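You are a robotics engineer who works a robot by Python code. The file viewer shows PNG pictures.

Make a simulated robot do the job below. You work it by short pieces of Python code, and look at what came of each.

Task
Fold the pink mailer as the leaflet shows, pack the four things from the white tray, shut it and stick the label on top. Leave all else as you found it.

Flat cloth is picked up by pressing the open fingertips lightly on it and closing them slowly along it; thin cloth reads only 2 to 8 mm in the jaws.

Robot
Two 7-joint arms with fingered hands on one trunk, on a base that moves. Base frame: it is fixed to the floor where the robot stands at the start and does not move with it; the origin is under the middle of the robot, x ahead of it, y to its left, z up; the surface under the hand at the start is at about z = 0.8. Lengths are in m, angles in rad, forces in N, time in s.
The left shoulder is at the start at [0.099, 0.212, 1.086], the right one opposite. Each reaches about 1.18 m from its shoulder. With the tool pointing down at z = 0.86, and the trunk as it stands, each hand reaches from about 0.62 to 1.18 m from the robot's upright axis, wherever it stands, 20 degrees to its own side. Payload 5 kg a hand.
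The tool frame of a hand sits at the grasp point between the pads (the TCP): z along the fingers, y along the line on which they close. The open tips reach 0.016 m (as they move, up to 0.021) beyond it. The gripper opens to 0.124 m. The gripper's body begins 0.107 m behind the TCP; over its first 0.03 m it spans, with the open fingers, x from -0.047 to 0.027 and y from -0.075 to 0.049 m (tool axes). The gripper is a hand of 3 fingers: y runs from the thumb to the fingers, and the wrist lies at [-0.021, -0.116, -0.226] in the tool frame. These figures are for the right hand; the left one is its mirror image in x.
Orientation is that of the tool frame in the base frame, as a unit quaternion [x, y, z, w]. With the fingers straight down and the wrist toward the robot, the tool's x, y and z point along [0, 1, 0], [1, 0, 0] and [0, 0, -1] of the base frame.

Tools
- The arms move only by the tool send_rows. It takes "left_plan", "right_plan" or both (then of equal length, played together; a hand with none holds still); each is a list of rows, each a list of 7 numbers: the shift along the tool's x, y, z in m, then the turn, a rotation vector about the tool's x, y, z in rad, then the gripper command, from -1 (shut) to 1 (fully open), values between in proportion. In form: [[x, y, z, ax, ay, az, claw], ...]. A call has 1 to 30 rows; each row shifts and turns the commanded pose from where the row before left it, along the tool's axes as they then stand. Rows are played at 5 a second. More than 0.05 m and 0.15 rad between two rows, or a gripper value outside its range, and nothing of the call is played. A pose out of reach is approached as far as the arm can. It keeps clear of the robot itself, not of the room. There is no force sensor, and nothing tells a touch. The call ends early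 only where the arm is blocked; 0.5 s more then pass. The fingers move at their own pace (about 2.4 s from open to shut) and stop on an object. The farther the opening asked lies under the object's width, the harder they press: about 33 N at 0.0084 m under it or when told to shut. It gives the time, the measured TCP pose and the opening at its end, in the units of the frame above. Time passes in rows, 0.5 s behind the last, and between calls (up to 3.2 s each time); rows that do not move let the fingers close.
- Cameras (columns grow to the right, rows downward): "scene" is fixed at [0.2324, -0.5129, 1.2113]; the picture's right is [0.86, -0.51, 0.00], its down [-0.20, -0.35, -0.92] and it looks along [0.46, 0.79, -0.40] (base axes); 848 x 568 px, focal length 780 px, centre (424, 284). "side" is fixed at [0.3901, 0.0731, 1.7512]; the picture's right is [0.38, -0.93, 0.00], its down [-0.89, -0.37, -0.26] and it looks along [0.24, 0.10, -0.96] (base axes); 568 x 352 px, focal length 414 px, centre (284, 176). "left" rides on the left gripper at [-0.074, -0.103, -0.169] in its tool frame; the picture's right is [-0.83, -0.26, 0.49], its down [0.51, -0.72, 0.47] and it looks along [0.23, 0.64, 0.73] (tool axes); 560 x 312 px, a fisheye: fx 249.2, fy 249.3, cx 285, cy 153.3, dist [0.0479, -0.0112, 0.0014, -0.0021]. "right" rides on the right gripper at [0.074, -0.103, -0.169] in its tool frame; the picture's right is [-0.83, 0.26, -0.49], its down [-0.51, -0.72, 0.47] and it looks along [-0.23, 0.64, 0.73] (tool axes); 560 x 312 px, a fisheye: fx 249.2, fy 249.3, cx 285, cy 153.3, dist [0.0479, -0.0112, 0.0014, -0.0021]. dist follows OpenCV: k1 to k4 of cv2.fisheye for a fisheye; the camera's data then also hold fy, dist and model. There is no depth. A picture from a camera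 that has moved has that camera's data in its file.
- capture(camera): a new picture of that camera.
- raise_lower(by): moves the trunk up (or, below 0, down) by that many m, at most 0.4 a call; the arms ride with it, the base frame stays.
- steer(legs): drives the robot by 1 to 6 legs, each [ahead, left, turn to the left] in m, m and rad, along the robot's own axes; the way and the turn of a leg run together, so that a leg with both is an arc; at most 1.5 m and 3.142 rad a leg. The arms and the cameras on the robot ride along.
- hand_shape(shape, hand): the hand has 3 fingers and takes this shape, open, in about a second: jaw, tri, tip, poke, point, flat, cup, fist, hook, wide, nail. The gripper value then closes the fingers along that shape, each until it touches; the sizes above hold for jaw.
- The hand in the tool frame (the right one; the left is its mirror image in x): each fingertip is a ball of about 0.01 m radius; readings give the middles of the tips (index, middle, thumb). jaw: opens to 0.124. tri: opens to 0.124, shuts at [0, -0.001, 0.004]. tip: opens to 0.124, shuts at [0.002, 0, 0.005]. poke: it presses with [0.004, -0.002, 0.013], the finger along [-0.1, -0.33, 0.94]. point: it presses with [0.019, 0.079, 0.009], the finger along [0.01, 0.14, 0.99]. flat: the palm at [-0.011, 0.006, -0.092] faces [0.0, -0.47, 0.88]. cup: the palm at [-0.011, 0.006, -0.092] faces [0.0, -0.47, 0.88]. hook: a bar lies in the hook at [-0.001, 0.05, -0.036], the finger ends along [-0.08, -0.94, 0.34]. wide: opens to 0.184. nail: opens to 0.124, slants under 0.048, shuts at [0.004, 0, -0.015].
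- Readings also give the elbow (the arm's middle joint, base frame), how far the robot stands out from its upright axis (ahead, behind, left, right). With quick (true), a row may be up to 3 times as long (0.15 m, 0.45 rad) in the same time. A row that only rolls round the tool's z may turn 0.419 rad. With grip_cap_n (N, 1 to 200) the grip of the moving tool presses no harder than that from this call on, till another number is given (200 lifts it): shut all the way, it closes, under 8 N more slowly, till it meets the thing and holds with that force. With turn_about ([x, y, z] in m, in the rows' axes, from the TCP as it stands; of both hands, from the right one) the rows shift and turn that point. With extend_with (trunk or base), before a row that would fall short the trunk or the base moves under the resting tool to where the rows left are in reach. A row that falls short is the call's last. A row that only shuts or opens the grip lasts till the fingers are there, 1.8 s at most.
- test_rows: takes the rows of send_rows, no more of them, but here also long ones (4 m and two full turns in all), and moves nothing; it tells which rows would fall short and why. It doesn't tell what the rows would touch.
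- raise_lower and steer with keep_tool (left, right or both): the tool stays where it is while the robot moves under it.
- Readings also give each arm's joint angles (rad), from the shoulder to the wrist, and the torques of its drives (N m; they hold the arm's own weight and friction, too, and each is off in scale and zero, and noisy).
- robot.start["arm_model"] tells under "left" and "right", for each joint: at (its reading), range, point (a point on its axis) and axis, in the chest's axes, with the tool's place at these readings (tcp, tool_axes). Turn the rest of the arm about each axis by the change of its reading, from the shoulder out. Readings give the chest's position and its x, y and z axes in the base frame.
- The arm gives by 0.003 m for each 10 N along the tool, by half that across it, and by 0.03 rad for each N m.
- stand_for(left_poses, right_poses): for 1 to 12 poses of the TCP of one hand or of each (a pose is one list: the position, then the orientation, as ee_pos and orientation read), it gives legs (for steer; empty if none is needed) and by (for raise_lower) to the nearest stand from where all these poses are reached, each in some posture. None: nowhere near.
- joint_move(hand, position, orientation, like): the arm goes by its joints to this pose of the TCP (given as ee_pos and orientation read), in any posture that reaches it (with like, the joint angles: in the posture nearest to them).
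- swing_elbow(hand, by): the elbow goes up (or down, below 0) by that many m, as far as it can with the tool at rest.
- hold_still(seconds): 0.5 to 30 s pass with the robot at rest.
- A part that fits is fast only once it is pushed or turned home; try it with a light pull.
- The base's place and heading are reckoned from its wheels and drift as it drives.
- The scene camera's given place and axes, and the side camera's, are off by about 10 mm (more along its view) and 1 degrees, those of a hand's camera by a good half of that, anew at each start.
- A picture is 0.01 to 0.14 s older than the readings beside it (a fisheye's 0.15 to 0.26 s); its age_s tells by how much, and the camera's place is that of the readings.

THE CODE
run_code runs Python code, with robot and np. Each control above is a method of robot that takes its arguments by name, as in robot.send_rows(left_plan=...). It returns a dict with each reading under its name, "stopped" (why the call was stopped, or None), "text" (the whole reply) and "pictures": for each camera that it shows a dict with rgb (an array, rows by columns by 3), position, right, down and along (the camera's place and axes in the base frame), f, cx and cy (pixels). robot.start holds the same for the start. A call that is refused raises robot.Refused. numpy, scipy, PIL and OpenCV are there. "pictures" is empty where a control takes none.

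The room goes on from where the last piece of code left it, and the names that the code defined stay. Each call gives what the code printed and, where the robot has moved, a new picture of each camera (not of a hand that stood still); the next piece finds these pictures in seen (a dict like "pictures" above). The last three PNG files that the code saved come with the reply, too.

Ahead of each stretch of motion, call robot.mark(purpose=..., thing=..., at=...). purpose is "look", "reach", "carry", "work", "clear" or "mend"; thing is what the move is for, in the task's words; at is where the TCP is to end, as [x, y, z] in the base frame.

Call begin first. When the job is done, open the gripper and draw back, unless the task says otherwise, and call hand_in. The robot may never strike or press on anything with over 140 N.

Request:
begin()

```text
The code runs in /workdir/runs/start0.
time: 0.0
left_ee_pos: [0.5938, 0.3243, 0.9739]
left_orientation: [0.707, 0.707, 0.0, -0.001]
left_grip_width: 0.1235
left_shape: jaw
left_fingertips: [[-0.0092, 0.0711, 0.0039], [0.0159, 0.0722, 0.0054], [-0.0004, -0.0726, 0.002]]
left_joint angles: [1.3, 1.045, -0.162, 2.363, 1.101, -1.85, 0.775]
left_joint torques: [20.83, 20.81, 15.97, 2.17, -0.65, 1.12, 0.0]
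left_elbow: [0.2776, 0.625, 0.9155]
right_ee_pos: [0.6594, -0.218, 0.9589]
right_orientation: [0.707, 0.707, 0.0, 0.001]
right_grip_width: 0.1235
right_shape: jaw
right_fingertips: [[0.0093, 0.0711, 0.0041], [-0.0157, 0.0721, 0.005], [0.0001, -0.072, 0.0012]]
right_joint angles: [1.676, 0.929, -0.684, 2.269, -2.145, 1.801, -2.169]
right_joint torques: [42.94, 10.72, 16.49, 1.66, -0.81, -0.56, 0.19]
right_elbow: [0.3744, -0.5827, 0.9559]
trunk travel left (down, up): [-0.275, 0.288]
robot x, y, heading: [0.0016, -0.0002, 0.0]
stands out: [0.754, 0.297, 0.719, 0.674]
chest position: [0.0829, 0.0, 1.0987]
chest axes: [[0.8074, 0.0, -0.59], [0.0, 1.0, 0.0], [0.59, 0.0, 0.8074]]
at 0 s; pictures: scene, right, left, side
```

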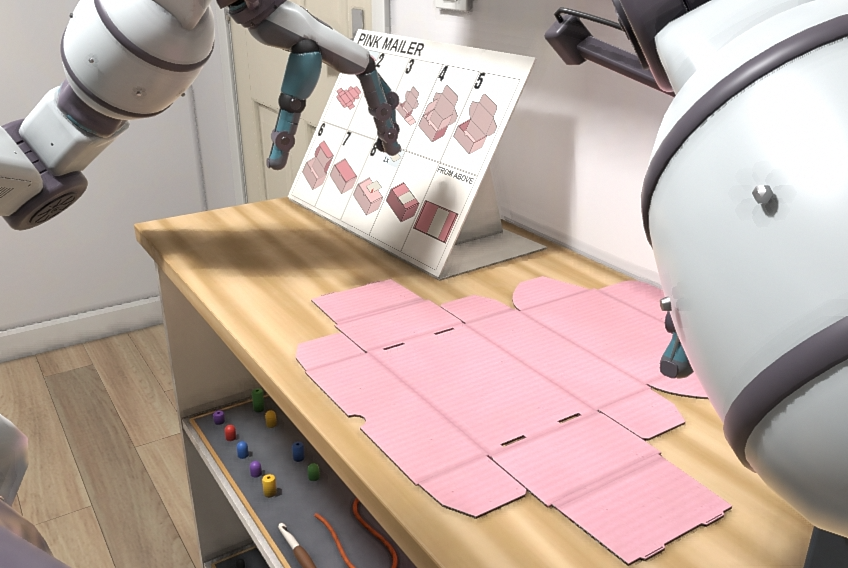

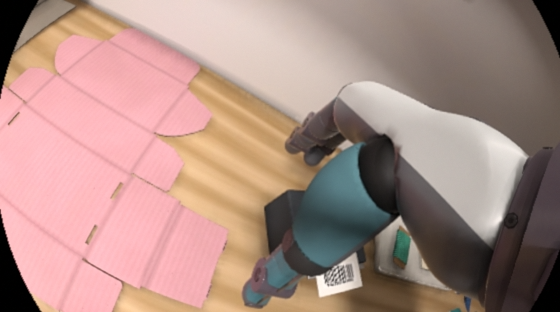

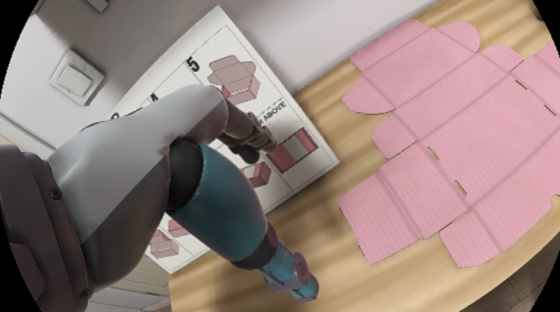

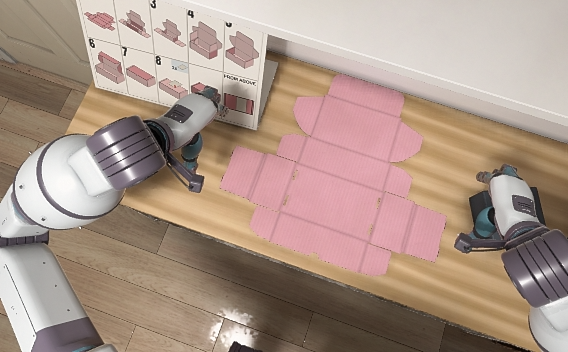

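```python
from PIL import Image
import cv2, json
P=robot.start['pictures']
for k,v in P.items():
    print(k,{kk:(vv if kk!='rgb' else vv.shape) for kk,vv in v.items()})
print({k:v for k,v in robot.start.items() if k not in('pictures','text')})
def crop(img,box,s,name):
    im=Image.fromarray(np.asarray(img).astype('uint8')).crop(box)
    im=im.resize((int(im.width*s),int(im.height*s)),Image.LANCZOS); im.save(name)
crop(P['scene']['rgb'],(280,20,550,290),4,'a.png')
crop(P['side']['rgb'],(70,0,290,140),6,'b.png')
crop(P['side']['rgb'],(200,50,568,300),4,'c.png')
```

```text
scene {'position': array([ 0.2324, -0.5129,  1.2113]), 'right': array([ 0.8626, -0.5058,  0.    ]), 'down': array([-0.2038, -0.3476, -0.9152]), 'along': array([ 0.4629,  0.7895, -0.403 ]), 'f': 780.3, 'cx': 424.0, 'cy': 284.0, 'age_s': 0.077, 'rgb': (568, 848, 3)}
right {'position': array([ 0.5552, -0.1448,  1.1275]), 'right': array([ 0.261 , -0.8304,  0.4923]), 'down': array([-0.7216, -0.5066, -0.4719]), 'along': array([ 0.6412, -0.2321, -0.7315]), 'f': 249.2, 'cx': 285.0, 'cy': 153.3, 'fy': 249.3, 'dist': array([ 0.0479, -0.0112,  0.0014, -0.0021]), 'model': 'fisheye', 'age_s': 0.207, 'rgb': (312, 560, 3)}
left {'position': array([0.4911, 0.2486, 1.1406]), 'right': array([-0.2617, -0.8306, -0.4915]), 'down': array([-0.7224,  0.5063, -0.4709]), 'along': array([ 0.64  ,  0.2319, -0.7325]), 'f': 249.2, 'cx': 285.0, 'cy': 153.3, 'fy': 249.3, 'dist': array([ 0.0479, -0.0112,  0.0014, -0.0021]), 'model': 'fisheye', 'age_s': 0.243, 'rgb': (312, 560, 3)}
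side {'position': array([0.3901, 0.0731, 1.7512]), 'right': array([ 0.3786, -0.9256,  0.    ]), 'down': array([-0.8926, -0.3651, -0.2647]), 'along': array([ 0.245 ,  0.1002, -0.9643]), 'f': 414.5, 'cx': 284.0, 'cy': 176.0, 'age_s': 0.087, 'rgb': (352, 568, 3)}
{'stopped': None, 'time': 0.0, 'left_ee_pos': [0.5938, 0.3243, 0.9739], 'left_orientation': [0.707, 0.707, 0.0, -0.001], 'left_grip_width': 0.1235, 'left_shape': 'jaw', 'left_fingertips': [[-0.0092, 0.0711, 0.0039], [0.0159, 0.0722, 0.0054], [-0.0004, -0.0726, 0.002]], 'left_joint angles': [1.3, 1.045, -0.162, 2.363, 1.101, -1.85, 0.775], 'left_joint torques': [20.83, 20.81, 15.97, 2.17, -0.65, 1.12, 0.0], 'left_elbow': [0.2776, 0.625, 0.9155], 'right_ee_pos': [0.6594, -0.218, 0.9589], 'right_orientation': [0.707, 0.707, 0.0, 0.001], 'right_grip_width': 0.1235, 'right_shape': 'jaw', 'right_fingertips': [[0.0093, 0.0711, 0.0041], [-0.0157, 0.0721, 0.005], [0.0001, -0.072, 0.0012]], 'right_joint angles': [1.676, 0.929, -0.684, 2.269, -2.145, 1.801, -2.169], 'right_joint torques': [42.94, 10.72, 16.49, 1.66, -0.81, -0.56, 0.19], 'right_elbow': [0.3744, -0.5827, 0.9559], 'trunk travel left (down, up)': [-0.275, 0.288], 'robot x, y, heading': [0.0016, -0.0002, 0.0], 'stands out': [0.754, 0.297, 0.719, 0.674], 'chest position': [0.0829, 0.0, 1.0987], 'chest axes': [[0.8074, 0.0, -0.59], [0.0, 1.0, 0.0], [0.59, 0.0, 0.8074]], 'arm_model': {'left': {'at': [1.30027, 1.04458, -0.16232, 2.363, 1.1006, -1.85022, 0.77528], 'range': [[-1.15192, 2.96706], [-0.40143, 2.56563], [-2.56563, 2.56563], [0.03491, 2.51327], [-2.86234, 2.86234], [-2.00713, 2.00713], [-3.00197, 3.00197]], 'point': [[0.02, 0.1279, 0.0], [0.02, 0.2117, 0.0], [0.0895, 0.3358, -0.0193], [0.2658, 0.6225, -0.0314], [0.2791, 0.5472, 0.0928], [0.2596, 0.3452, 0.3141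], [0.3122, 0.3452, 0.2982]], 'axis': [[0.0, -1.0, 0.0], [0.2672, 0.0, 0.9637], [-0.484, -0.8647, 0.1342], [0.7792, -0.4956, -0.3837], [0.0648, 0.6726, -0.7372], [-0.2028, -0.7144, -0.6697], [-0.9571, -0.0001, 0.2899]], 'slides': [False, False, False, False, False, False, False], 'tcp': [0.4861, 0.3239, 0.2003], 'tool_axes': [[-0.0002, 1.0, -0.0003], [0.8075, 0.0003, 0.5899], [0.5899, -0.0001, -0.8075]]}, 'right': {'at': [1.67569, 0.92834, -0.68382, 2.26893, -2.14571, 1.80083, -2.16927], 'range': [[-1.15192, 2.96706], [-0.40143, 2.56563], [-2.56563, 2.56563], [0.03491, 2.51327], [-2.86234, 2.86234], [-2.00713, 2.00713], [-3.00197, 3.00197]], 'point': [[0.02, -0.128, 0.0], [0.02, -0.2117, 0.0], [0.1055, -0.3266, 0.009], [0.3202, -0.5812, 0.0596], [0.3379, -0.4808, 0.1638], [0.3199, -0.2392, 0.3412], [0.3726, -0.2392, 0.3253]], 'axis': [[0.0, -1.0, 0.0], [0.1047, 0.0, -0.9945], [0.5958, -0.8007, 0.0627], [-0.6834, -0.4644, 0.5633], [-0.0597, 0.8046, 0.5909], [-0.239, 0.5632, -0.791], [0.9573, 0.0, -0.2893]], 'slides': [False, False, False, False, False, False, False], 'tcp': [0.5465, -0.2178, 0.2276], 'tool_axes': [[-0.0001, 1.0, -0.0002], [0.8071, 0.0002, 0.5904], [0.5904, -0.0001, -0.8071]]}}}
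at 0 s; pictures: a.png, b.png, c.png
```

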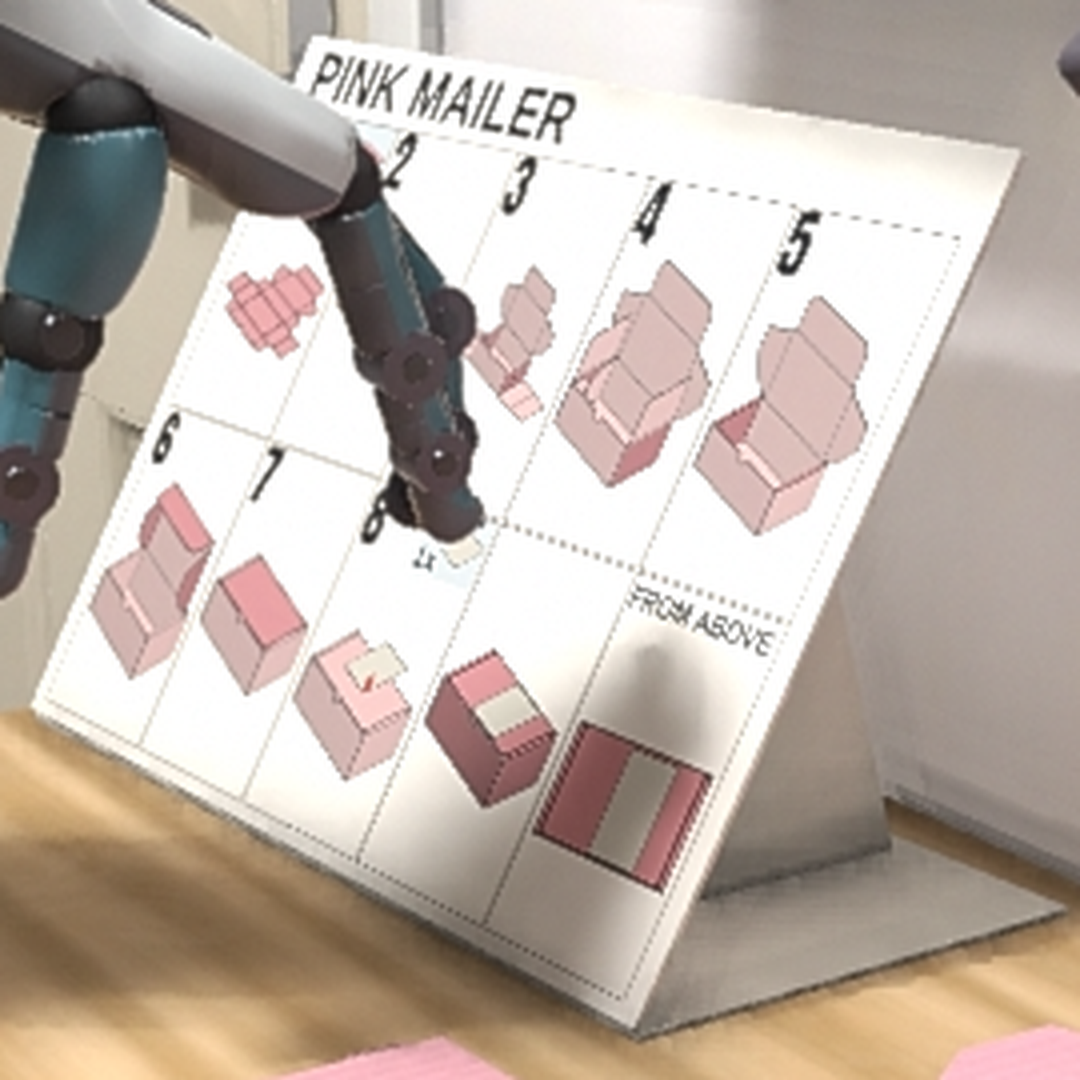

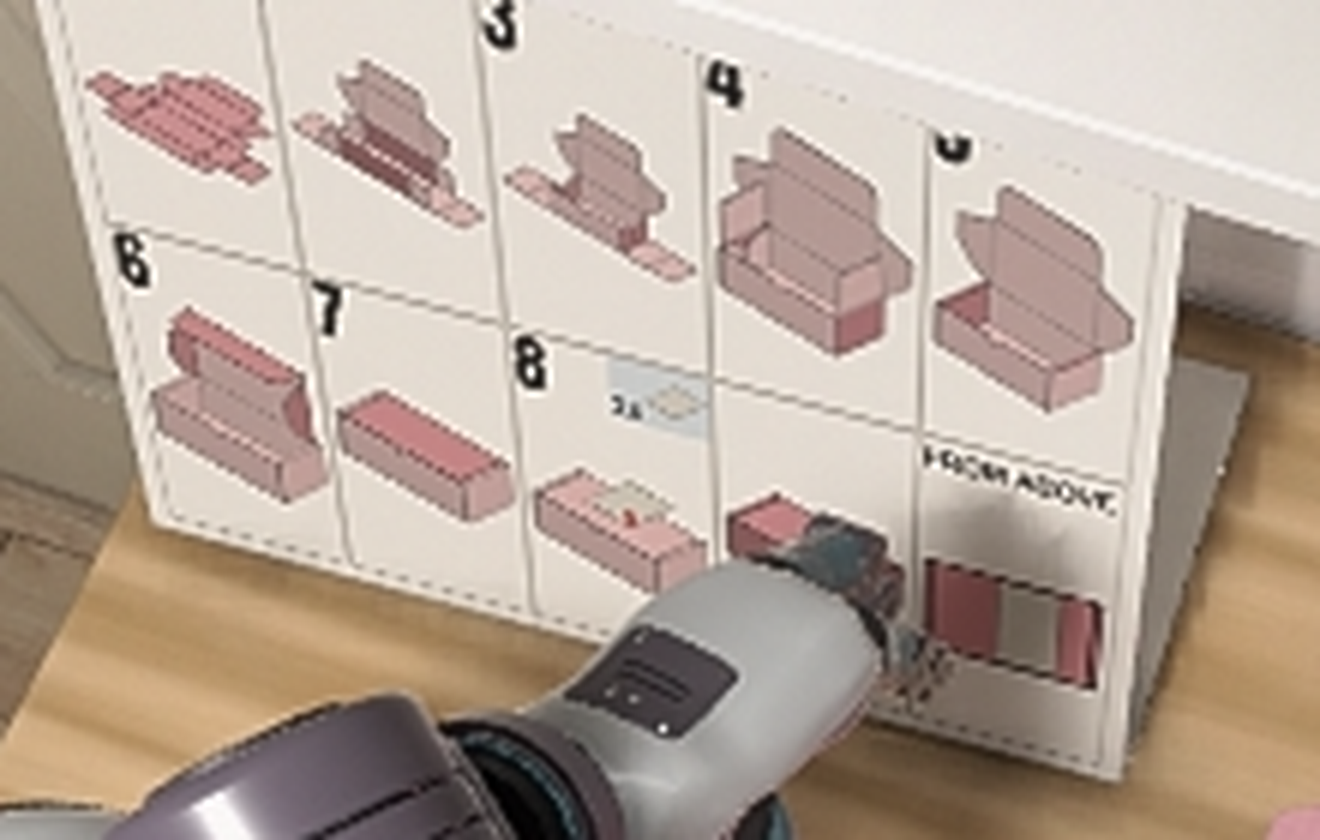

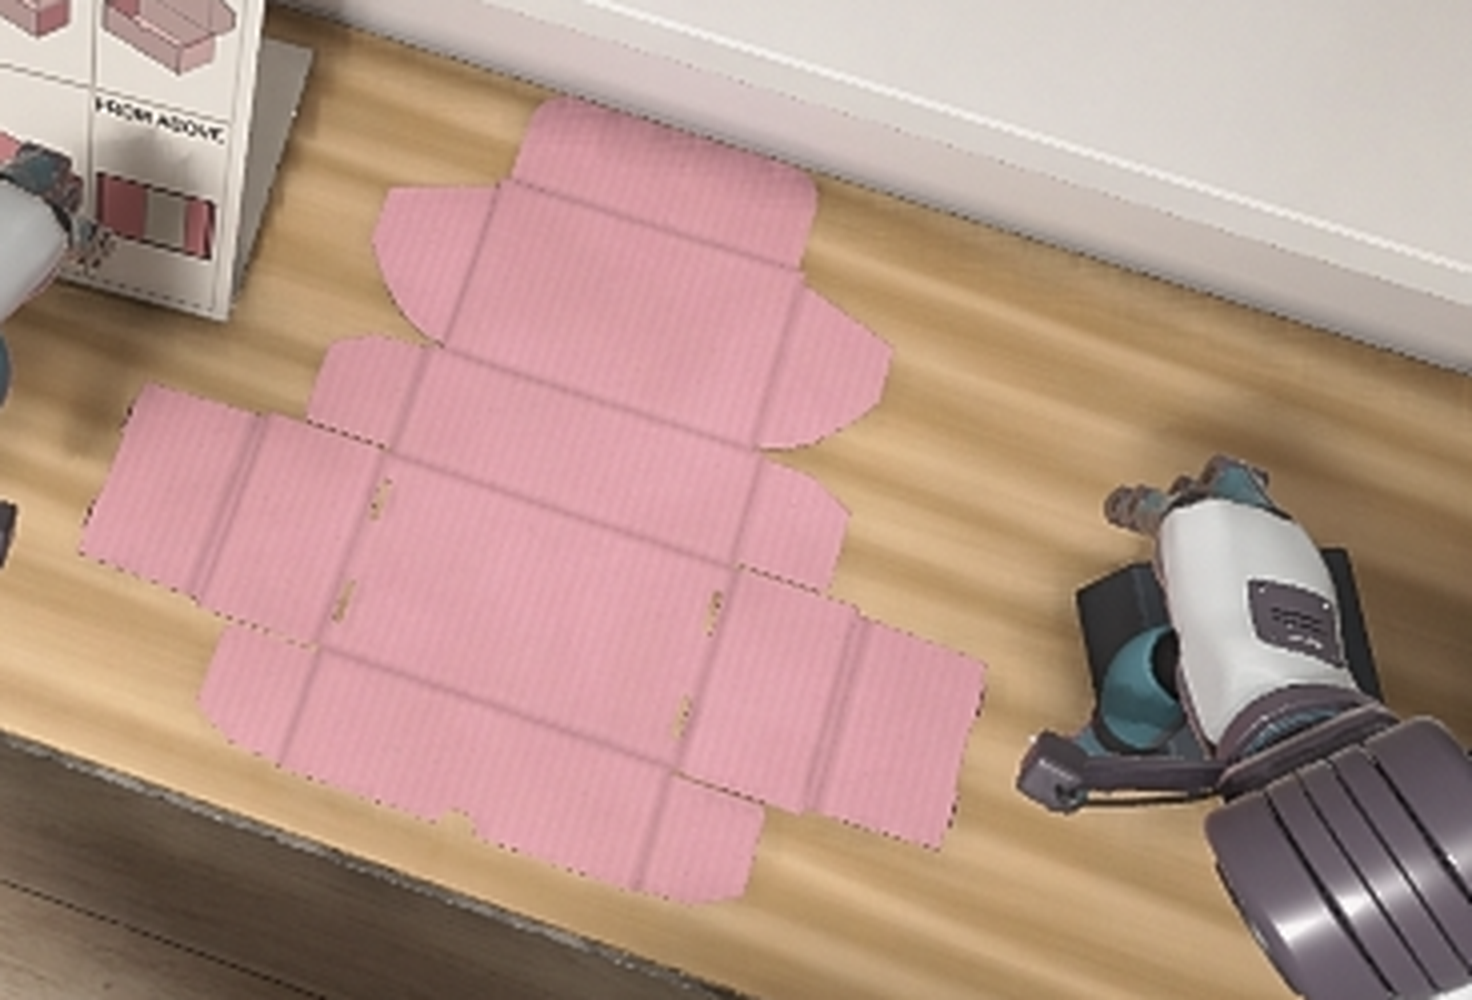

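```python
from scipy.spatial.transform import Rotation as Rot
from scipy.optimize import least_squares
np.set_printoptions(precision=4,suppress=True,linewidth=160)
def camR(c): return np.array([c['right'],c['down'],c['along']],float)
def proj(c,X):
    X=np.atleast_2d(np.asarray(X,float)); p=(X-np.asarray(c['position']))@camR(c).T
    if c.get('model')=='fisheye':
        r=np.hypot(p[:,0],p[:,1])+1e-12; th=np.arctan2(r,p[:,2]); k=c['dist']
        td=th*(1+k[0]*th**2+k[1]*th**4+k[2]*th**6+k[3]*th**8)
        return np.c_[c['f']*td*p[:,0]/r+c['cx'],c['fy']*td*p[:,1]/r+c['cy']]
    return np.c_[c['f']*p[:,0]/p[:,2]+c['cx'],c['f']*p[:,1]/p[:,2]+c['cy']]
def ray(c,uv):
    uv=np.atleast_2d(np.asarray(uv,float))
    x=(uv[:,0]-c['cx'])/c['f']; y=(uv[:,1]-c['cy'])/c.get('fy',c['f'])
    if c.get('model')=='fisheye':
        td=np.hypot(x,y)+1e-12; th=td.copy(); k=c['dist']
        for _ in range(30):
            f=th*(1+k[0]*th**2+k[1]*th**4+k[2]*th**6+k[3]*th**8)-td
            df=1+3*k[0]*th**2+5*k[1]*th**4+7*k[2]*th**6+9*k[3]*th**8
            th-=f/df
        d=np.c_[np.sin(th)*x/td,np.sin(th)*y/td,np.cos(th)]
    else: d=np.c_[x,y,np.ones_like(x)]
    d=d@camR(c); return d/np.linalg.norm(d,axis=1,keepdims=True)
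def onz(c,uv,z):
    d=ray(c,uv); o=np.asarray(c['position']); return o+d*((z-o[2])/d[:,2])[:,None]
def ortho(c,z,xr,yr,res=0.001,grid=0.05):
    xs=np.arange(xr[1],xr[0],-res); ys=np.arange(yr[1],yr[0],-res)
    Y,X=np.meshgrid(ys,xs); pts=np.c_[X.ravel(),Y.ravel(),np.full(X.size,z)]
    uv=proj(c,pts).reshape(len(xs),len(ys),2).astype('float32')
    im=cv2.remap(np.asarray(c['rgb']).astype('uint8'),uv[...,0]-0.5,uv[...,1]-0.5,cv2.INTER_CUBIC)
    if grid:
        for gx in np.arange(np.ceil(xr[0]/grid)*grid,xr[1],grid):
            r=int(round((xr[1]-gx)/res)); cv2.putText(im,'%.2f'%gx,(2,r),0,0.4,(0,0,255),1)
            for gy in np.arange(np.ceil(yr[0]/grid)*grid,yr[1],grid):
                cc=int(round((yr[1]-gy)/res)); cv2.drawMarker(im,(cc,r),(0,0,255),cv2.MARKER_CROSS,5,1)
        for gy in np.arange(np.ceil(yr[0]/grid)*grid,yr[1],grid):
            cc=int(round((yr[1]-gy)/res)); cv2.putText(im,'%.2f'%gy,(cc-15,12),0,0.4,(0,0,255),1)
    return im
def sv(im,name): Image.fromarray(np.asarray(im).astype('uint8')).save(name)
sv(ortho(P['side'],0.8,(0.35,1.0),(-0.5,0.55),0.0008),'a.png')
sv(ortho(P['scene'],0.8,(0.35,1.0),(-0.5,0.55),0.0008),'b.png')
sv(ortho(P['right'],0.8,(0.35,1.0),(-0.65,0.40),0.0008),'c.png')
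```

```text
at 0 s; pictures: a.png, b.png, c.png
```

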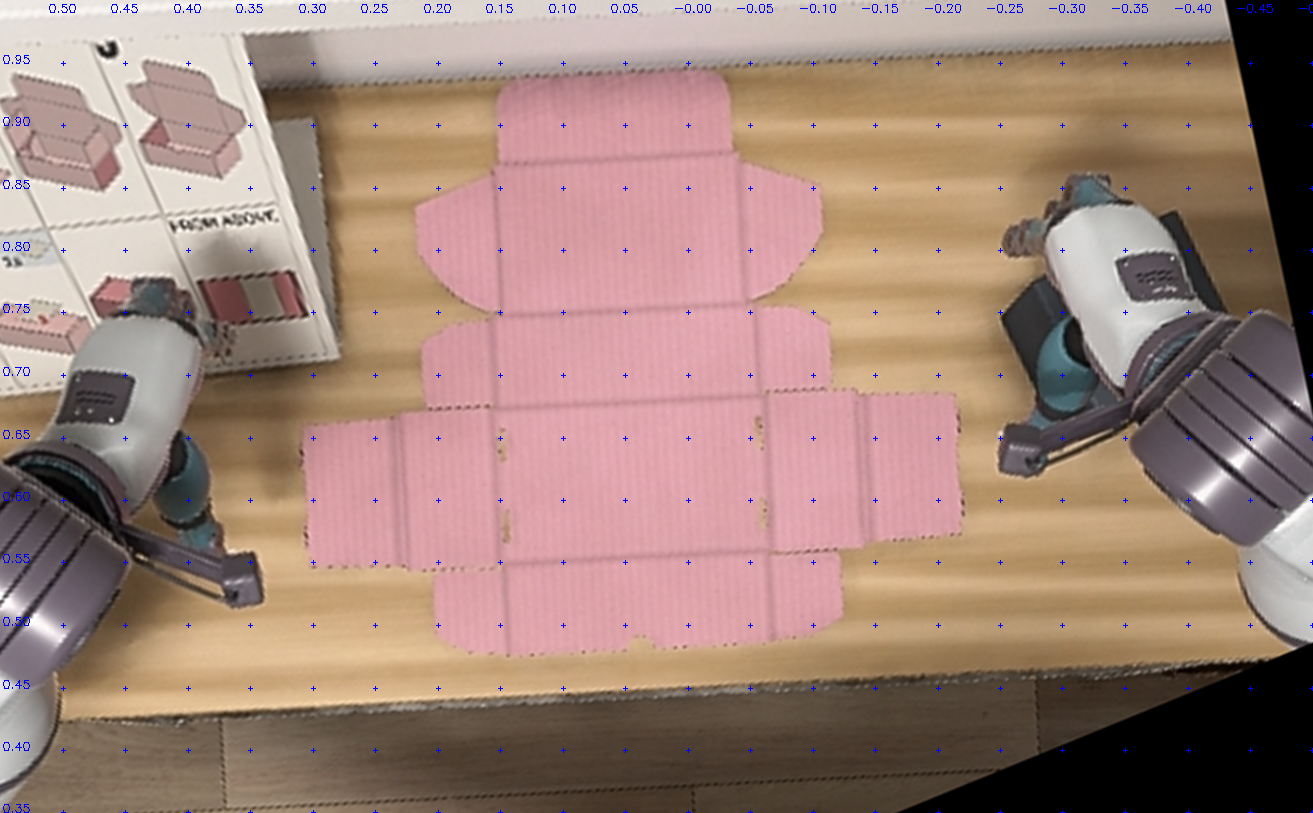

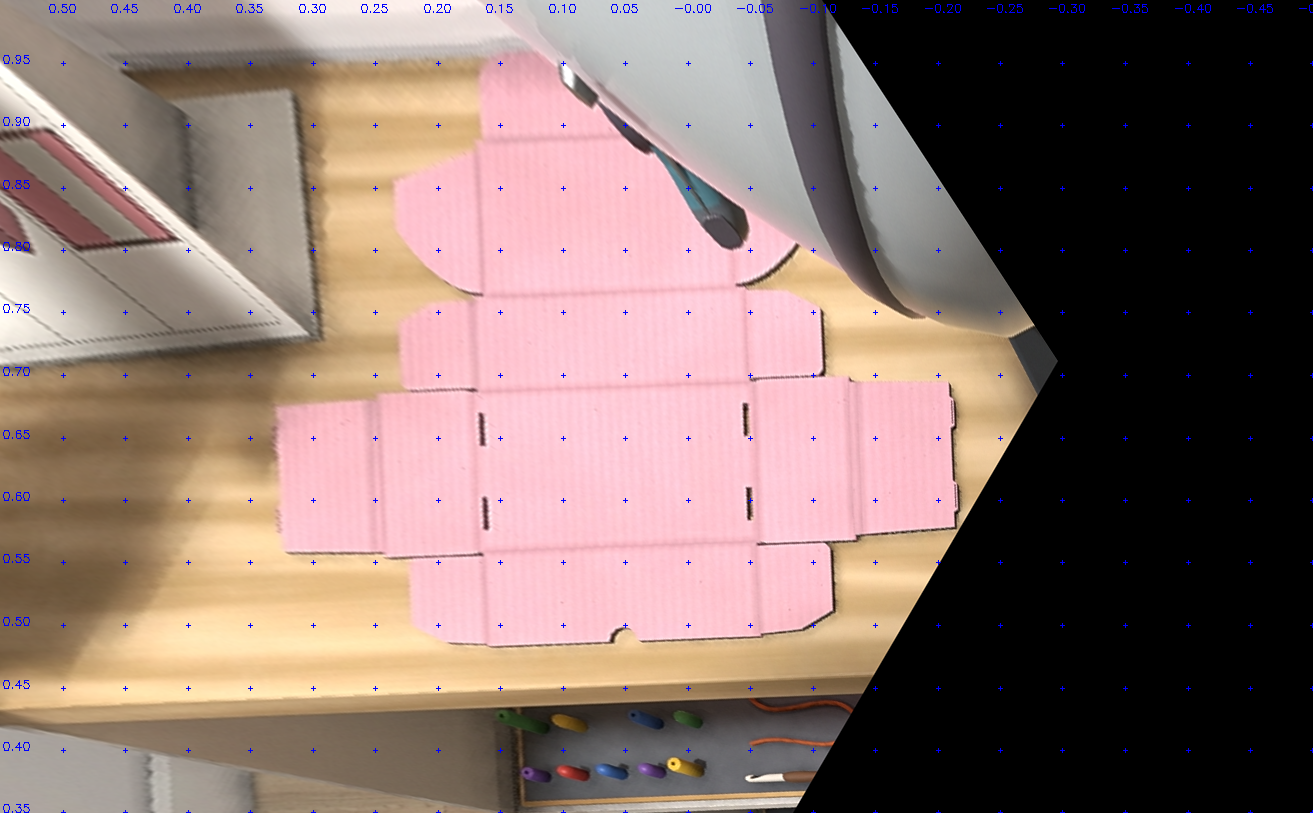

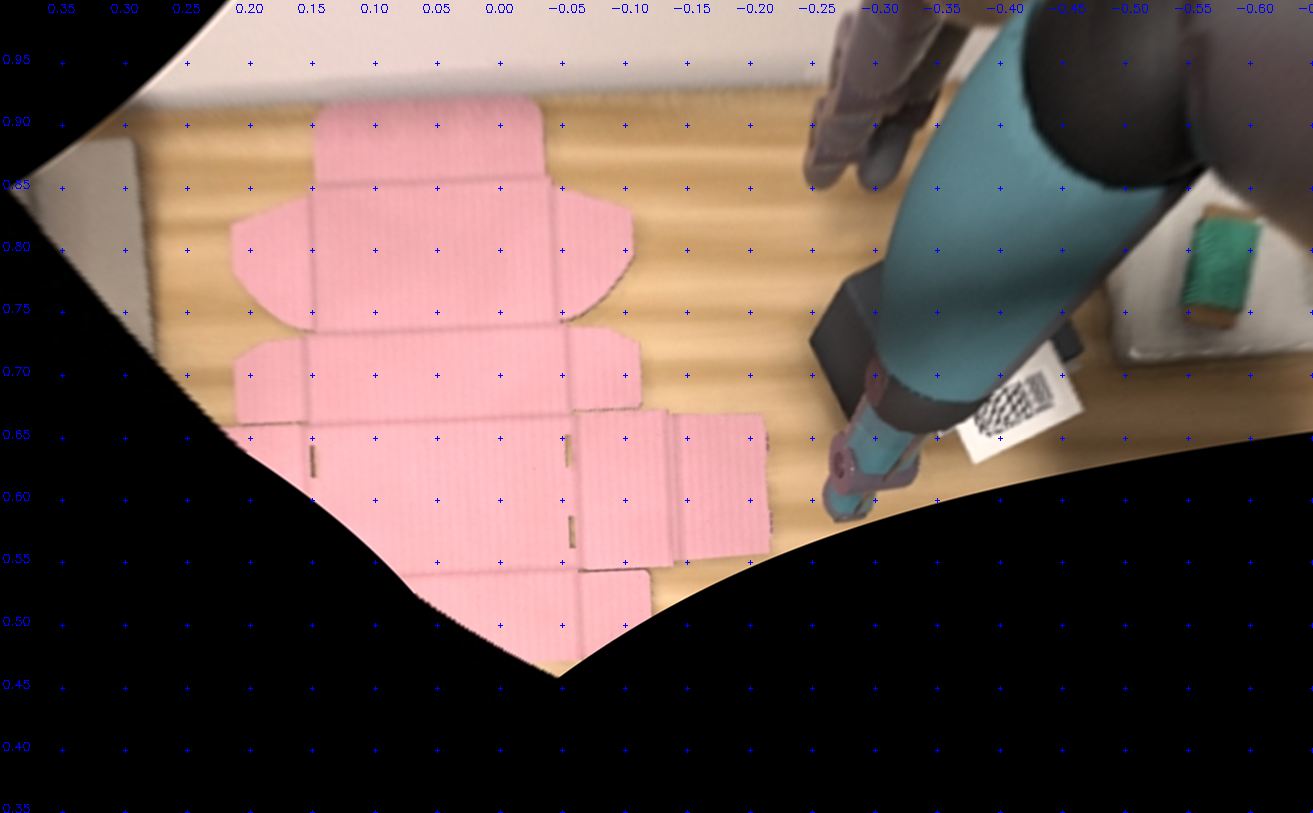

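```python
def grab(cam,n=1):
    r=robot.capture(camera=cam); c=r['pictures'][cam]
    if n>1:
        acc=c['rgb'].astype(float)
        for _ in range(n-1): acc+=robot.capture(camera=cam)['pictures'][cam]['rgb']
        c=dict(c); c['rgb']=(acc/n).round().astype('uint8')
    return c
def zoom(c,box,s,name,pts=None,ticks=10):
    img=c['rgb'] if isinstance(c,dict) else c
    im=np.array(Image.fromarray(np.asarray(img).astype('uint8')).crop(box).resize((int((box[2]-box[0])*s),int((box[3]-box[1])*s)),Image.BICUBIC))
    if ticks:
        for u in range((box[0]//ticks+1)*ticks,box[2],ticks):
            x=int((u-box[0])*s); cv2.line(im,(x,0),(x,6),(0,0,255),1)
            if u%(2*ticks)==0: cv2.putText(im,str(u),(x-12,18),0,0.4,(0,0,255),1)
        for v in range((box[1]//ticks+1)*ticks,box[3],ticks):
            y=int((v-box[1])*s); cv2.line(im,(0,y),(6,y),(0,0,255),1)
            if v%(2*ticks)==0: cv2.putText(im,str(v),(8,y+4),0,0.4,(0,0,255),1)
    if pts is not None:
        for p in np.atleast_2d(pts):
            cv2.drawMarker(im,(int((p[0]-box[0])*s),int((p[1]-box[1])*s)),(0,160,0),cv2.MARKER_CROSS,9,1)
    if name: sv(im,name)
    return im
zoom(P['scene'],(440,380,760,568),5,'a.png')
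zoom(P['scene'],(280,260,560,440),5,'b.png')
zoom(P['scene'],(490,230,730,450),5,'c.png')
```

```text
at 0 s; pictures: a.png, b.png, c.png
```

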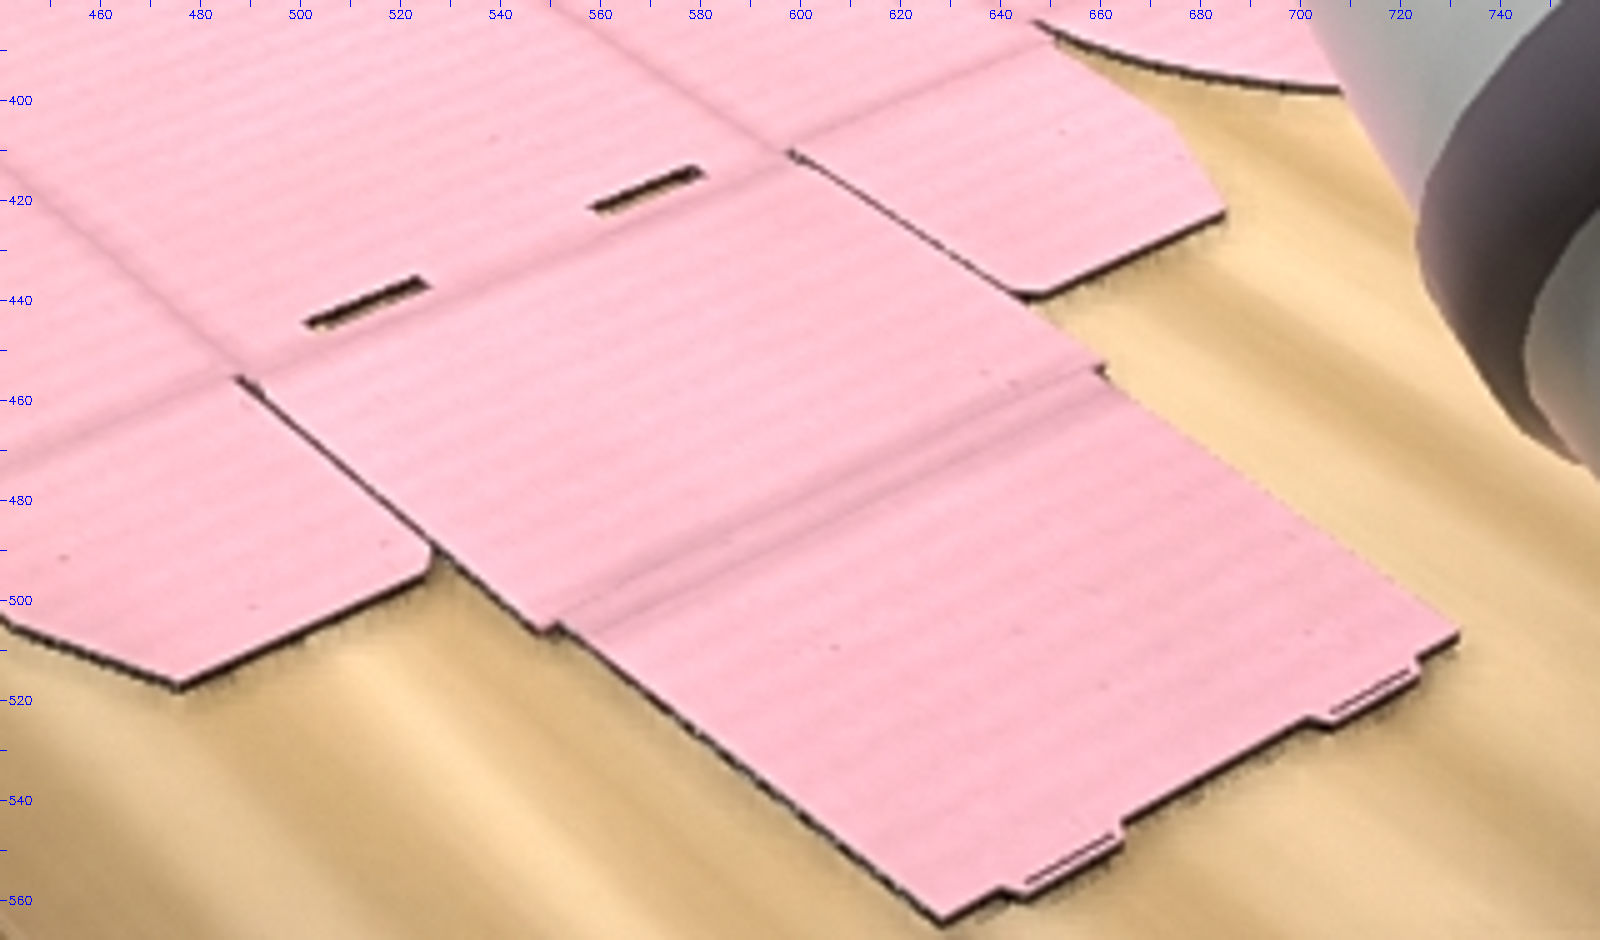

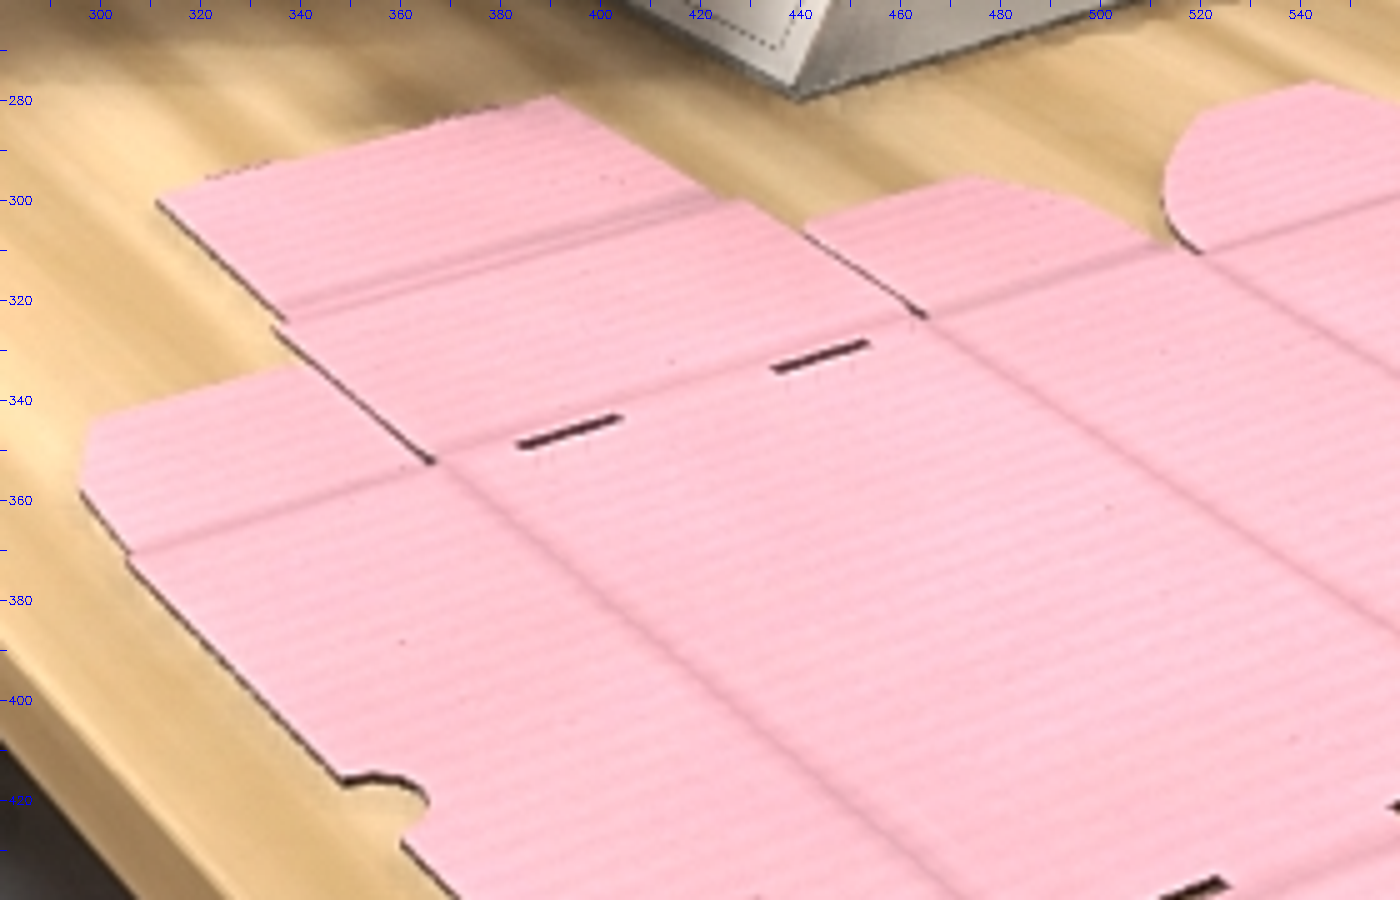

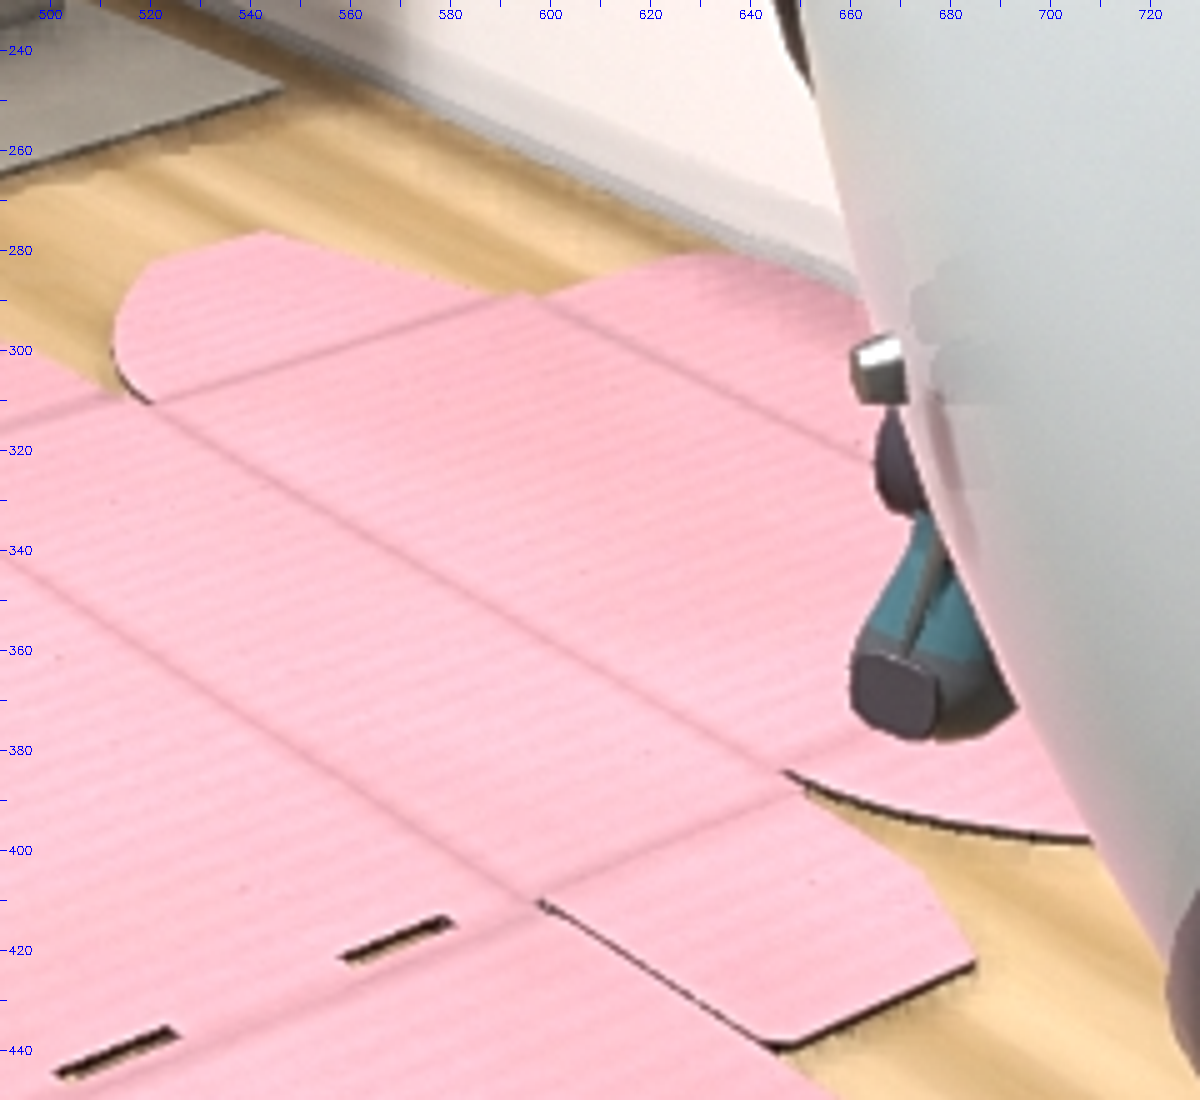

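```python
C0={k:grab(k,4) for k in ['scene','side','left','right']}
zoom(C0['right'],(0,0,260,312),4.5,'a.png')
zoom(C0['left'],(320,0,560,290),4.5,'b.png')
zoom(C0['side'],(210,60,460,290),6,'c.png')
print(robot.capture(camera='side')['text'])
```

```text
taken
at 0 s; pictures: a.png, b.png, c.png
```

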